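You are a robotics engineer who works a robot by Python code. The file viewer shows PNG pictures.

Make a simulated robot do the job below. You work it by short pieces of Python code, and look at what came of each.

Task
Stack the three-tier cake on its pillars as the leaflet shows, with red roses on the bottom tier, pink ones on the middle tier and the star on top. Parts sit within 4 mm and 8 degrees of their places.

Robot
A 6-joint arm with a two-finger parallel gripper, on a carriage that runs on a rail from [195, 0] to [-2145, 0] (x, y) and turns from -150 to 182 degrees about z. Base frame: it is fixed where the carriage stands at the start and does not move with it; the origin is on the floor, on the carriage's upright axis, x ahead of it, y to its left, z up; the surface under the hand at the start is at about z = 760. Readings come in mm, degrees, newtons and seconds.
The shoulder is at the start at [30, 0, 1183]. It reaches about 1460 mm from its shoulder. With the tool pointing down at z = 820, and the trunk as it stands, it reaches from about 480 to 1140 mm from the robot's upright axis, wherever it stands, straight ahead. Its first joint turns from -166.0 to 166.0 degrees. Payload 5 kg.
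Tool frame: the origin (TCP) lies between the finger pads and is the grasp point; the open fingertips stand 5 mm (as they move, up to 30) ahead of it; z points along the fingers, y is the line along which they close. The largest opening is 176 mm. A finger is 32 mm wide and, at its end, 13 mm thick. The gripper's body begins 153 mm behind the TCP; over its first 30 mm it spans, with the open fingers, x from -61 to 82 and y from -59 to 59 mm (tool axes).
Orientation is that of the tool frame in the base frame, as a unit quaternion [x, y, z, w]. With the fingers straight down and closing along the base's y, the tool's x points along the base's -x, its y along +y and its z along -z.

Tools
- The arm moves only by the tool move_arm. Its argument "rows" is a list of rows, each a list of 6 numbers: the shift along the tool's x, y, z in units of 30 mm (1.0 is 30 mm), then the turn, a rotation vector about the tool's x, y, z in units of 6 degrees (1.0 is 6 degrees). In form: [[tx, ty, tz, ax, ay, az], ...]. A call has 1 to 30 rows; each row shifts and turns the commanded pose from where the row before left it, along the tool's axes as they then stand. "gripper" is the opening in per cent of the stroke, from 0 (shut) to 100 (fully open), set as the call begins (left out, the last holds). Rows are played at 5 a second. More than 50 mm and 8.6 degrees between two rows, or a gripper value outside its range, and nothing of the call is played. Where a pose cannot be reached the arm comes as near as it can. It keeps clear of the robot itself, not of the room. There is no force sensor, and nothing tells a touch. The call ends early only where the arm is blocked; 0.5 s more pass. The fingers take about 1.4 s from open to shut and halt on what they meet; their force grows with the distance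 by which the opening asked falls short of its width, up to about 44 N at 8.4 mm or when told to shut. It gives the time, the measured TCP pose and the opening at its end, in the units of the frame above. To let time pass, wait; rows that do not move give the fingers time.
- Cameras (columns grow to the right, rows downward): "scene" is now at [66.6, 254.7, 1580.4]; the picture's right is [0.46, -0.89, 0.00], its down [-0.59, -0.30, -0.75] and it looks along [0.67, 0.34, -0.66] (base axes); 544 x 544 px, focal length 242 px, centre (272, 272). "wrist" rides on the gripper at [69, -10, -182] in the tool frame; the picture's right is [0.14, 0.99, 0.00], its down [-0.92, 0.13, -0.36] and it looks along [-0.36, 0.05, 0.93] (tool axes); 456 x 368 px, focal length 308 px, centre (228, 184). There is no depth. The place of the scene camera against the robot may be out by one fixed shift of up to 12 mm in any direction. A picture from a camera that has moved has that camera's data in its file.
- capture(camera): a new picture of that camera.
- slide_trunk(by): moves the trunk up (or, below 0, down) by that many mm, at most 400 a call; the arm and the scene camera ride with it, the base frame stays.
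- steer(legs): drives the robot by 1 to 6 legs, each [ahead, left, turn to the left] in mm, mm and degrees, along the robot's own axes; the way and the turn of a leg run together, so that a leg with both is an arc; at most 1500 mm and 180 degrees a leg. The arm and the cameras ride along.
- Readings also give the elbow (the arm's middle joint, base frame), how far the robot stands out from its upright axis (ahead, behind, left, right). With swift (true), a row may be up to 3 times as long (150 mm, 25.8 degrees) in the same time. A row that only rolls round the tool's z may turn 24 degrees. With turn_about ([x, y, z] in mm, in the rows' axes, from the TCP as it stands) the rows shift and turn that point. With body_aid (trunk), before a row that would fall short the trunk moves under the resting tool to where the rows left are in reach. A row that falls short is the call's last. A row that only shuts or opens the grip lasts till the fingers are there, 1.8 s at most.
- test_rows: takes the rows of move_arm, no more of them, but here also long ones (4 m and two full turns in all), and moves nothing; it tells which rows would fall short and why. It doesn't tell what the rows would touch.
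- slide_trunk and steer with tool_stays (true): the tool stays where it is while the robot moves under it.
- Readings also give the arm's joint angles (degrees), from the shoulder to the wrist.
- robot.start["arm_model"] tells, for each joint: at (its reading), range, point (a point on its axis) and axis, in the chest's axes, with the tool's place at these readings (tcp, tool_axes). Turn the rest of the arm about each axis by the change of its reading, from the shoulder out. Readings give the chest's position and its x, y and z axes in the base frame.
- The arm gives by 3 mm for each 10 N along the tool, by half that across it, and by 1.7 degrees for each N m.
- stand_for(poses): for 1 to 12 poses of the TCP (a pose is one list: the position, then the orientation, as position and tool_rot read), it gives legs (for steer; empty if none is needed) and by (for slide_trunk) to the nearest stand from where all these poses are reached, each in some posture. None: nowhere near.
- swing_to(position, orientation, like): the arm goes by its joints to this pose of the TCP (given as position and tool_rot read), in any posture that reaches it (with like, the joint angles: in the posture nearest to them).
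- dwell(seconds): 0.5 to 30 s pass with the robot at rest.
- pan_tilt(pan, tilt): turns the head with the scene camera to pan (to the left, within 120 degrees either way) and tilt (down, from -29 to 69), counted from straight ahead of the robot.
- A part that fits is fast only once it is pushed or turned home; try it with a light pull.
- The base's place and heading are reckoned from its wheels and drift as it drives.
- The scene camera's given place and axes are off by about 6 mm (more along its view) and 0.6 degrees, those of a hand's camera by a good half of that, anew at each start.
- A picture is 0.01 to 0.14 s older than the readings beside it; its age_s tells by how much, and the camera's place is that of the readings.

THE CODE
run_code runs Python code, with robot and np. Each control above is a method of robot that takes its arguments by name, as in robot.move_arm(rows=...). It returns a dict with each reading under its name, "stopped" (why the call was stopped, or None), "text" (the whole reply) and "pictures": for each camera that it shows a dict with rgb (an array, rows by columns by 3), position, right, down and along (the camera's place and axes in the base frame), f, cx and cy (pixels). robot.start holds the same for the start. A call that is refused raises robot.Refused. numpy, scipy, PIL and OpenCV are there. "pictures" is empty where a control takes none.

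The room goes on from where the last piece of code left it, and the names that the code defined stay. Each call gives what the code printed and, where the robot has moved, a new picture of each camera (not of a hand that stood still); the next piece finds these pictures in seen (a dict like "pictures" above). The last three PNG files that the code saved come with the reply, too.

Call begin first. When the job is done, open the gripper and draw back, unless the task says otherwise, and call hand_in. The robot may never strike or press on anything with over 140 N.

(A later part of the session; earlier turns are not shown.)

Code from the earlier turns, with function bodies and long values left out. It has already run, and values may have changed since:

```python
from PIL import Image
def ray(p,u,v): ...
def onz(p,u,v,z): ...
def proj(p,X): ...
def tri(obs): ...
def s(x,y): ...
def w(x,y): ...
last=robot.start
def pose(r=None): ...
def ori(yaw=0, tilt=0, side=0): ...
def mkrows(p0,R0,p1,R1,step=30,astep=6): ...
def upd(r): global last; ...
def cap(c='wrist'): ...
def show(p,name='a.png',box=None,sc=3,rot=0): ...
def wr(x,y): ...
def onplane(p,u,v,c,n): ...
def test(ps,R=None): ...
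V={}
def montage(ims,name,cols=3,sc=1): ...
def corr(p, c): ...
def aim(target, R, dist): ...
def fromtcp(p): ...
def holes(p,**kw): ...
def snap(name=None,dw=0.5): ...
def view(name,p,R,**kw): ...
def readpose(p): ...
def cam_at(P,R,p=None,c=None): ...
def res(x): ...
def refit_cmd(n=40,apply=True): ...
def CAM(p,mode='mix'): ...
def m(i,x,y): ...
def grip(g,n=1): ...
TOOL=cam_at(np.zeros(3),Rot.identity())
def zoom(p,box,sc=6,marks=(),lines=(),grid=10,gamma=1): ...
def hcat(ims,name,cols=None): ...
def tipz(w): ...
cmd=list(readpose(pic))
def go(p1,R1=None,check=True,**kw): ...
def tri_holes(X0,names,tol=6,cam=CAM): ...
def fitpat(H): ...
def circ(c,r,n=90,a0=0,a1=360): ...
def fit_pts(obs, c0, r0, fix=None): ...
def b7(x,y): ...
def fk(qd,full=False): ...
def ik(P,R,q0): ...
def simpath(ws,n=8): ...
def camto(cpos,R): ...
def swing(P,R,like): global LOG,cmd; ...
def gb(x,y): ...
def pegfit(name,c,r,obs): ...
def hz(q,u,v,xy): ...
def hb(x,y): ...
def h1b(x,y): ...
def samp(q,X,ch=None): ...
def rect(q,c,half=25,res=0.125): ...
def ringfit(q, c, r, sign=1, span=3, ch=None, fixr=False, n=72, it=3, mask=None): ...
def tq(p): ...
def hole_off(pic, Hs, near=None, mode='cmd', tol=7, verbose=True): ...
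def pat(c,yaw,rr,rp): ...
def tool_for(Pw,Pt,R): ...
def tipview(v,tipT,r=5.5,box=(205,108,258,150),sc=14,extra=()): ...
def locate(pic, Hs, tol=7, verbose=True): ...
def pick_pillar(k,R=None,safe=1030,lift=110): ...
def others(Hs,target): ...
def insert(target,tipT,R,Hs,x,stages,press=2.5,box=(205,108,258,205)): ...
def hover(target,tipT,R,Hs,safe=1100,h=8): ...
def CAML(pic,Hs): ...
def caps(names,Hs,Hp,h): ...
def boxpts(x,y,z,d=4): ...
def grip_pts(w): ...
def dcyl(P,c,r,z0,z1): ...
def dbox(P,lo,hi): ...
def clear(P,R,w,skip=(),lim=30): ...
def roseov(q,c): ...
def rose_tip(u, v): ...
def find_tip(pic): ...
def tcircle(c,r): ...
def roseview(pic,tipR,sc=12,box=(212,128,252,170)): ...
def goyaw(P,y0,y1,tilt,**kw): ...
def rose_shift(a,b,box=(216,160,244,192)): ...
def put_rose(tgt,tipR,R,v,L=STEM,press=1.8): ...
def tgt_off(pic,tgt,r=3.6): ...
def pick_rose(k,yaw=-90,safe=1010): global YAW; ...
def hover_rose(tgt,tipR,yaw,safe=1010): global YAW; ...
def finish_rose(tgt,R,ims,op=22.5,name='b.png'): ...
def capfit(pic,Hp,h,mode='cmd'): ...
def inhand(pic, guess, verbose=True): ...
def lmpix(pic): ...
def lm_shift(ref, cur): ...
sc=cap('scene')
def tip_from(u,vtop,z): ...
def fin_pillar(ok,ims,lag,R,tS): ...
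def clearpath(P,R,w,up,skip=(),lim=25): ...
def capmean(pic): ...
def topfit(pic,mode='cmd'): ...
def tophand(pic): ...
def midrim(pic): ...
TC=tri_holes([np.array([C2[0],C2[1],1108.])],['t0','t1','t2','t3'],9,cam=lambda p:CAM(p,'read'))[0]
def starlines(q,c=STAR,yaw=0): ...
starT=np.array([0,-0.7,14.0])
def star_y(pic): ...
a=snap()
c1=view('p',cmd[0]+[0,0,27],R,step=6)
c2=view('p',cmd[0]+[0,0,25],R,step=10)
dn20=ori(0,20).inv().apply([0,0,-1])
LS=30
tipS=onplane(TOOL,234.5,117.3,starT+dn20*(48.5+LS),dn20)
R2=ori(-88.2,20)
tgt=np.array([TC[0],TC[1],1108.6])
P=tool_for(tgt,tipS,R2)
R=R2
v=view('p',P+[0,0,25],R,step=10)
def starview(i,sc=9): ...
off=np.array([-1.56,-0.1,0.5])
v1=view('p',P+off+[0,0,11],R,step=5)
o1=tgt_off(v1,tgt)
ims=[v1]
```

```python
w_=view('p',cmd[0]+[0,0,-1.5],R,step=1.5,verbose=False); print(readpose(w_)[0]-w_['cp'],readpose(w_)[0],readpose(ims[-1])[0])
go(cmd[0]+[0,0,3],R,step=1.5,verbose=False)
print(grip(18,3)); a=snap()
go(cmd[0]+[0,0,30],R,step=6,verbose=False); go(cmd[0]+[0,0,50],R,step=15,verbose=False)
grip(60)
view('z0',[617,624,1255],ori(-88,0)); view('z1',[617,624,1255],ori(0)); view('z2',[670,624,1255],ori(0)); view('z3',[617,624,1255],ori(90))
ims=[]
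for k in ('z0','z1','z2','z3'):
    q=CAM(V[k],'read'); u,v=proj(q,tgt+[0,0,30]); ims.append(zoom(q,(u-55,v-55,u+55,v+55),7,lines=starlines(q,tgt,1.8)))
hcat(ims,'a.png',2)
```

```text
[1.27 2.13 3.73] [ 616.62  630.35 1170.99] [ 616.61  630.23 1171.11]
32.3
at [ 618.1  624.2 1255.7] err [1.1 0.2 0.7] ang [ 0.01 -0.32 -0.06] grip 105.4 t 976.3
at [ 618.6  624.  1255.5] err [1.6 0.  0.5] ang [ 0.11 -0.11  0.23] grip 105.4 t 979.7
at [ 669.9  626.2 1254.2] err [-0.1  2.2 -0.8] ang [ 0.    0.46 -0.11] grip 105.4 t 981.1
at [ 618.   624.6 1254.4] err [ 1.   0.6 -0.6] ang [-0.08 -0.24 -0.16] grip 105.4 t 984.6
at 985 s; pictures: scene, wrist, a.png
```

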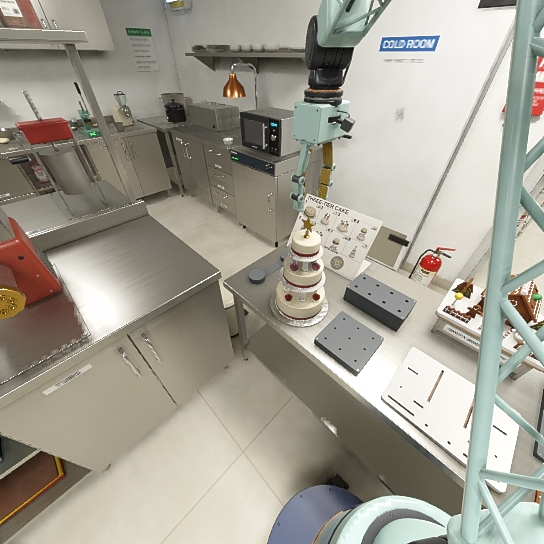

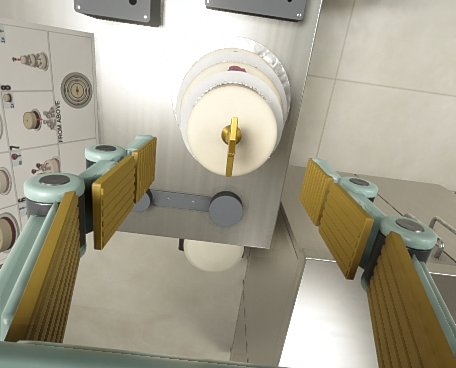

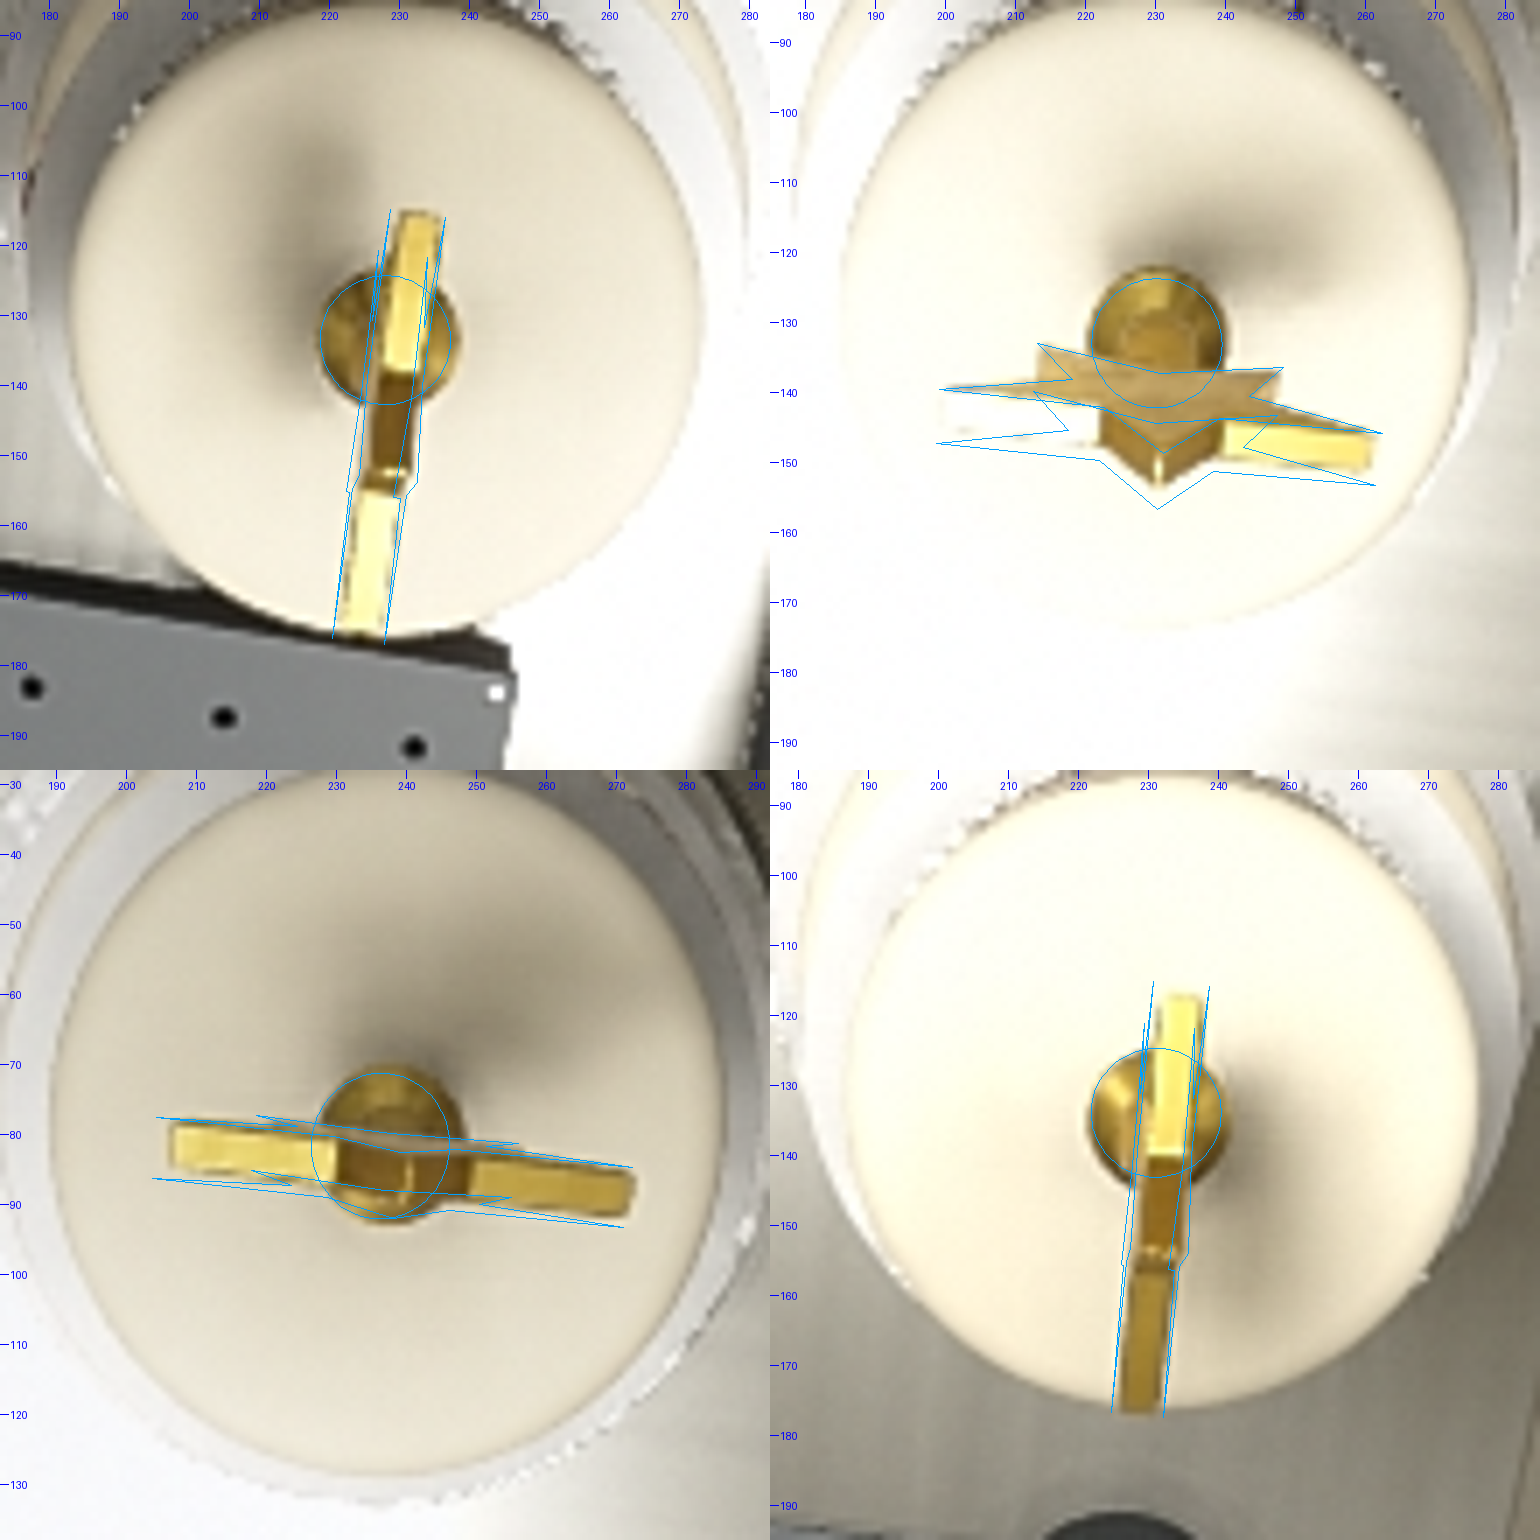

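```python
go([600,630,1290],ori(0),grip=100,verbose=False); go([420,660,1280],ori(-14,0),verbose=False); go([420,660,1110],ori(-14,0),verbose=False); go([430,670,1100],ori(-14,40),astep=5,verbose=False)
R=ori(-14,68); cp=np.array([617+400*np.cos(np.radians(166)),624+400*np.sin(np.radians(166)),1075]); Pf=camto(cp,R)
f1=view('fin',Pf,R,step=15,astep=5)
im=Image.fromarray(f1['rgb']).crop((90,0,370,330)).resize((1120,1320),Image.BICUBIC).rotate(187,resample=Image.BICUBIC); im.save('a.png')
go([430,670,1100],ori(-14,40),astep=5,verbose=False); go([420,660,1130],ori(-14,0),astep=5,verbose=False)
go([400,660,1280],ori(-14,0),verbose=False); go([520,380,1300],ori(0),verbose=False); go([620,200,1220],ori(0),verbose=True)
upd(robot.dwell(seconds=3))
sc=cap('scene'); show(sc,'b.png',box=(215,180,544,470),sc=4); print(last['text'])
```

```text
at [ 421.5  686.7 1072.2] err [1.46 2.15 1.51] ang [ 0.03 -0.09  0.18] grip 175.9 t 995.2
Traceback (most recent call last):
  File "code93", line 7, in <module>
    go([400,660,1280],ori(-14,0),verbose=False); go([520,380,1300],ori(0),verbose=False); go([620,200,1220],ori(0),verbose=True)
                                                 ~~^^^^^^^^^^^^^^^^^^^^^^^^^^^^^^^^^^^^^
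  File "code23", line 11, in go
    if 'every row' not in t: raise RuntimeError(t)
                             ^^^^^^^^^^^^^^^^^^^^^
RuntimeError: would fall short: row 2, 3, 4, 5, 6, 7, 8, 9, 10, 11 (row 2: the arm would meet the robot's body; short by 24.0 mm and 1.0 degrees; another posture of the arm reaches the last pose; with body_aid the robot looks for a place from which the rows are in reach)
at 1001 s; pictures: scene, wrist, a.png
```

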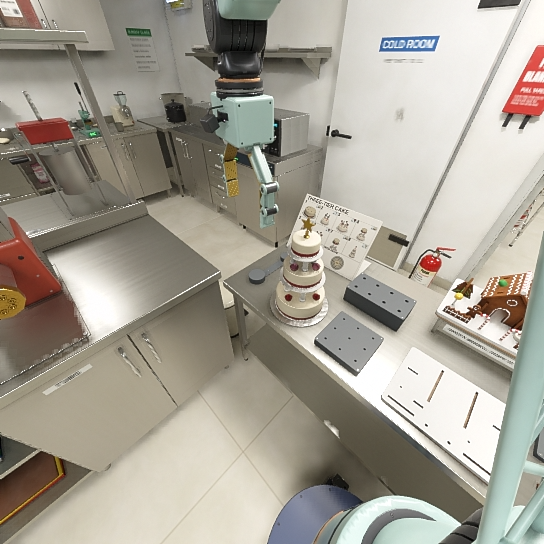

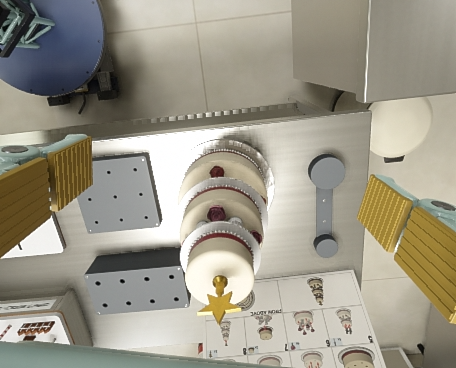

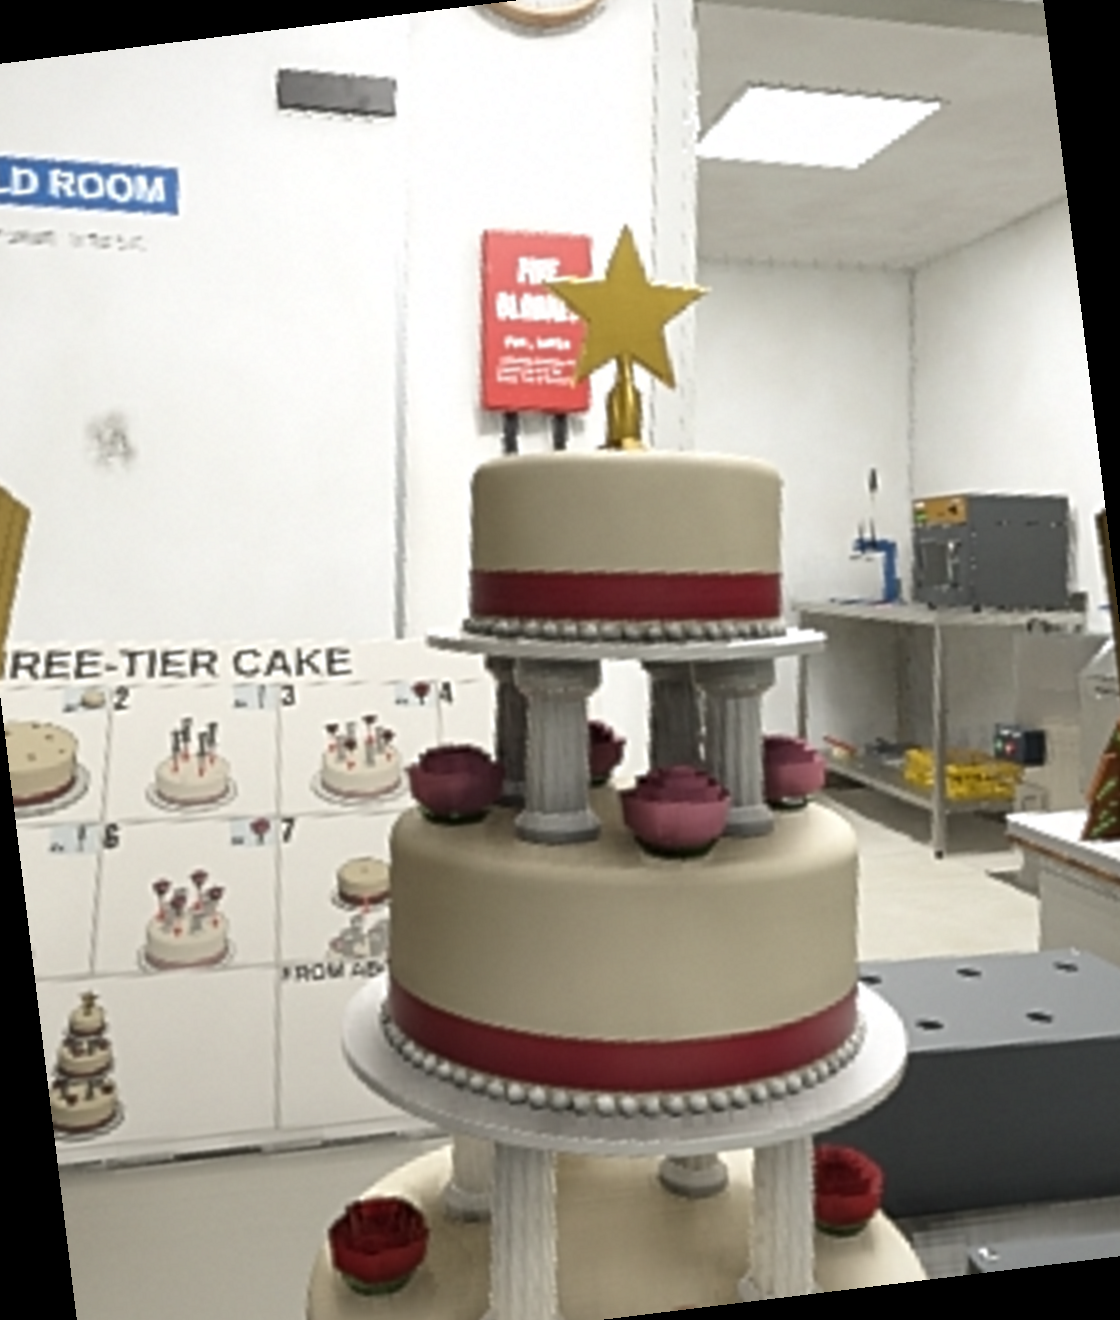

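```python
s_a=cap('scene')
try: go([380,800,1280],ori(-14,0))
except RuntimeError as e: print(e)
upd(robot.dwell(seconds=4))
sc=cap('scene'); hcat([zoom(i,(255,200,395,380),5,grid=0) for i in (s_a,sc)],'b.png'); print(last['text'])
```

```text
at [ 381.4  799.4 1281.4] err [ 1.4 -0.6  1.4] ang [-0.61 -0.27 -0.02] grip 175.9 t 1002.5
t: 1006.5
position: [381.1, 799.3, 1280.9]
tool_rot: [0.122, 0.993, 0.0, 0.002]
grip_width: 175.9
joint angles: [-34.1, 29.2, 0.0, 80.6, -0.2, 70.3, 87.9]
elbow: [253.3, 359.1, 1731.0]
trunk travel left (down, up): [-152.0, 198.0]
robot x, y, heading: [131.4, -0.8, 40.0]
stands out: [807.0, 2012.0, 1705.0, 292.0]
chest position: [129.8, -0.3, 1185.2]
chest axes: [[0.7688, 0.6395, 0.0], [-0.6395, 0.7688, 0.0], [0.0, 0.0, 1.0]]
head pan, tilt: [4.9, 42.0]
at 1006 s; pictures: scene, wrist, b.png
```

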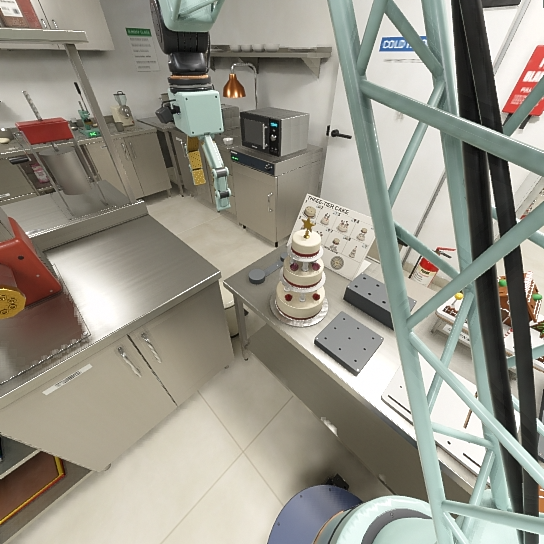

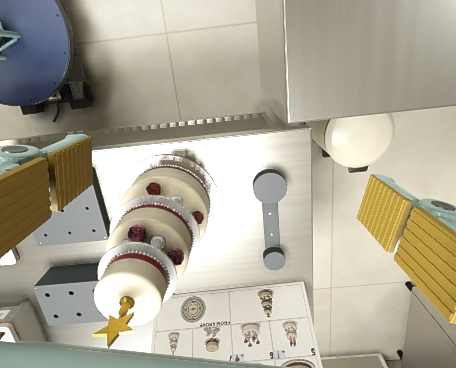

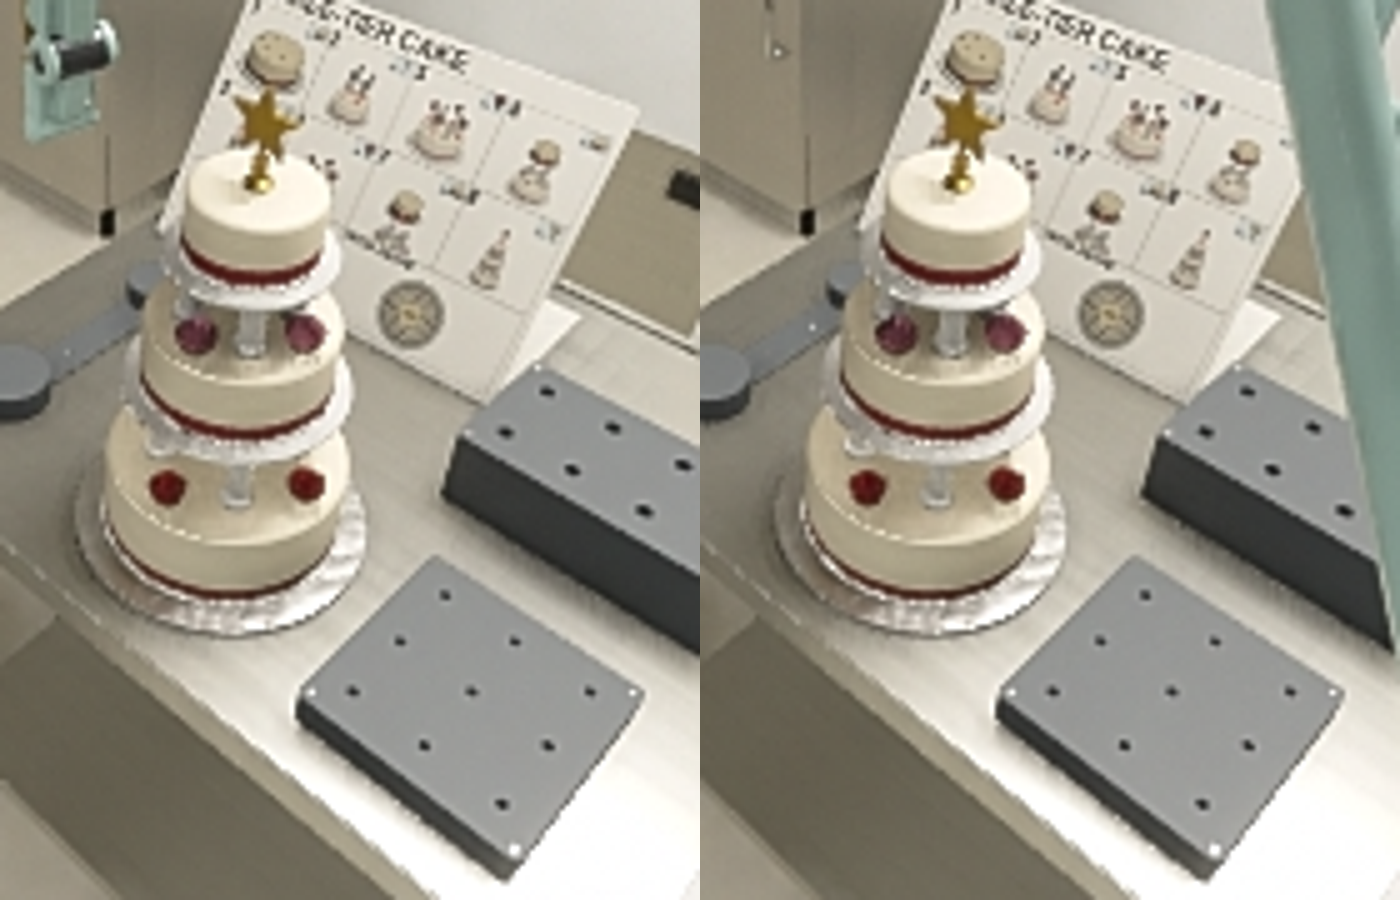

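Request:
hand_in()

```text
Handed in.
```

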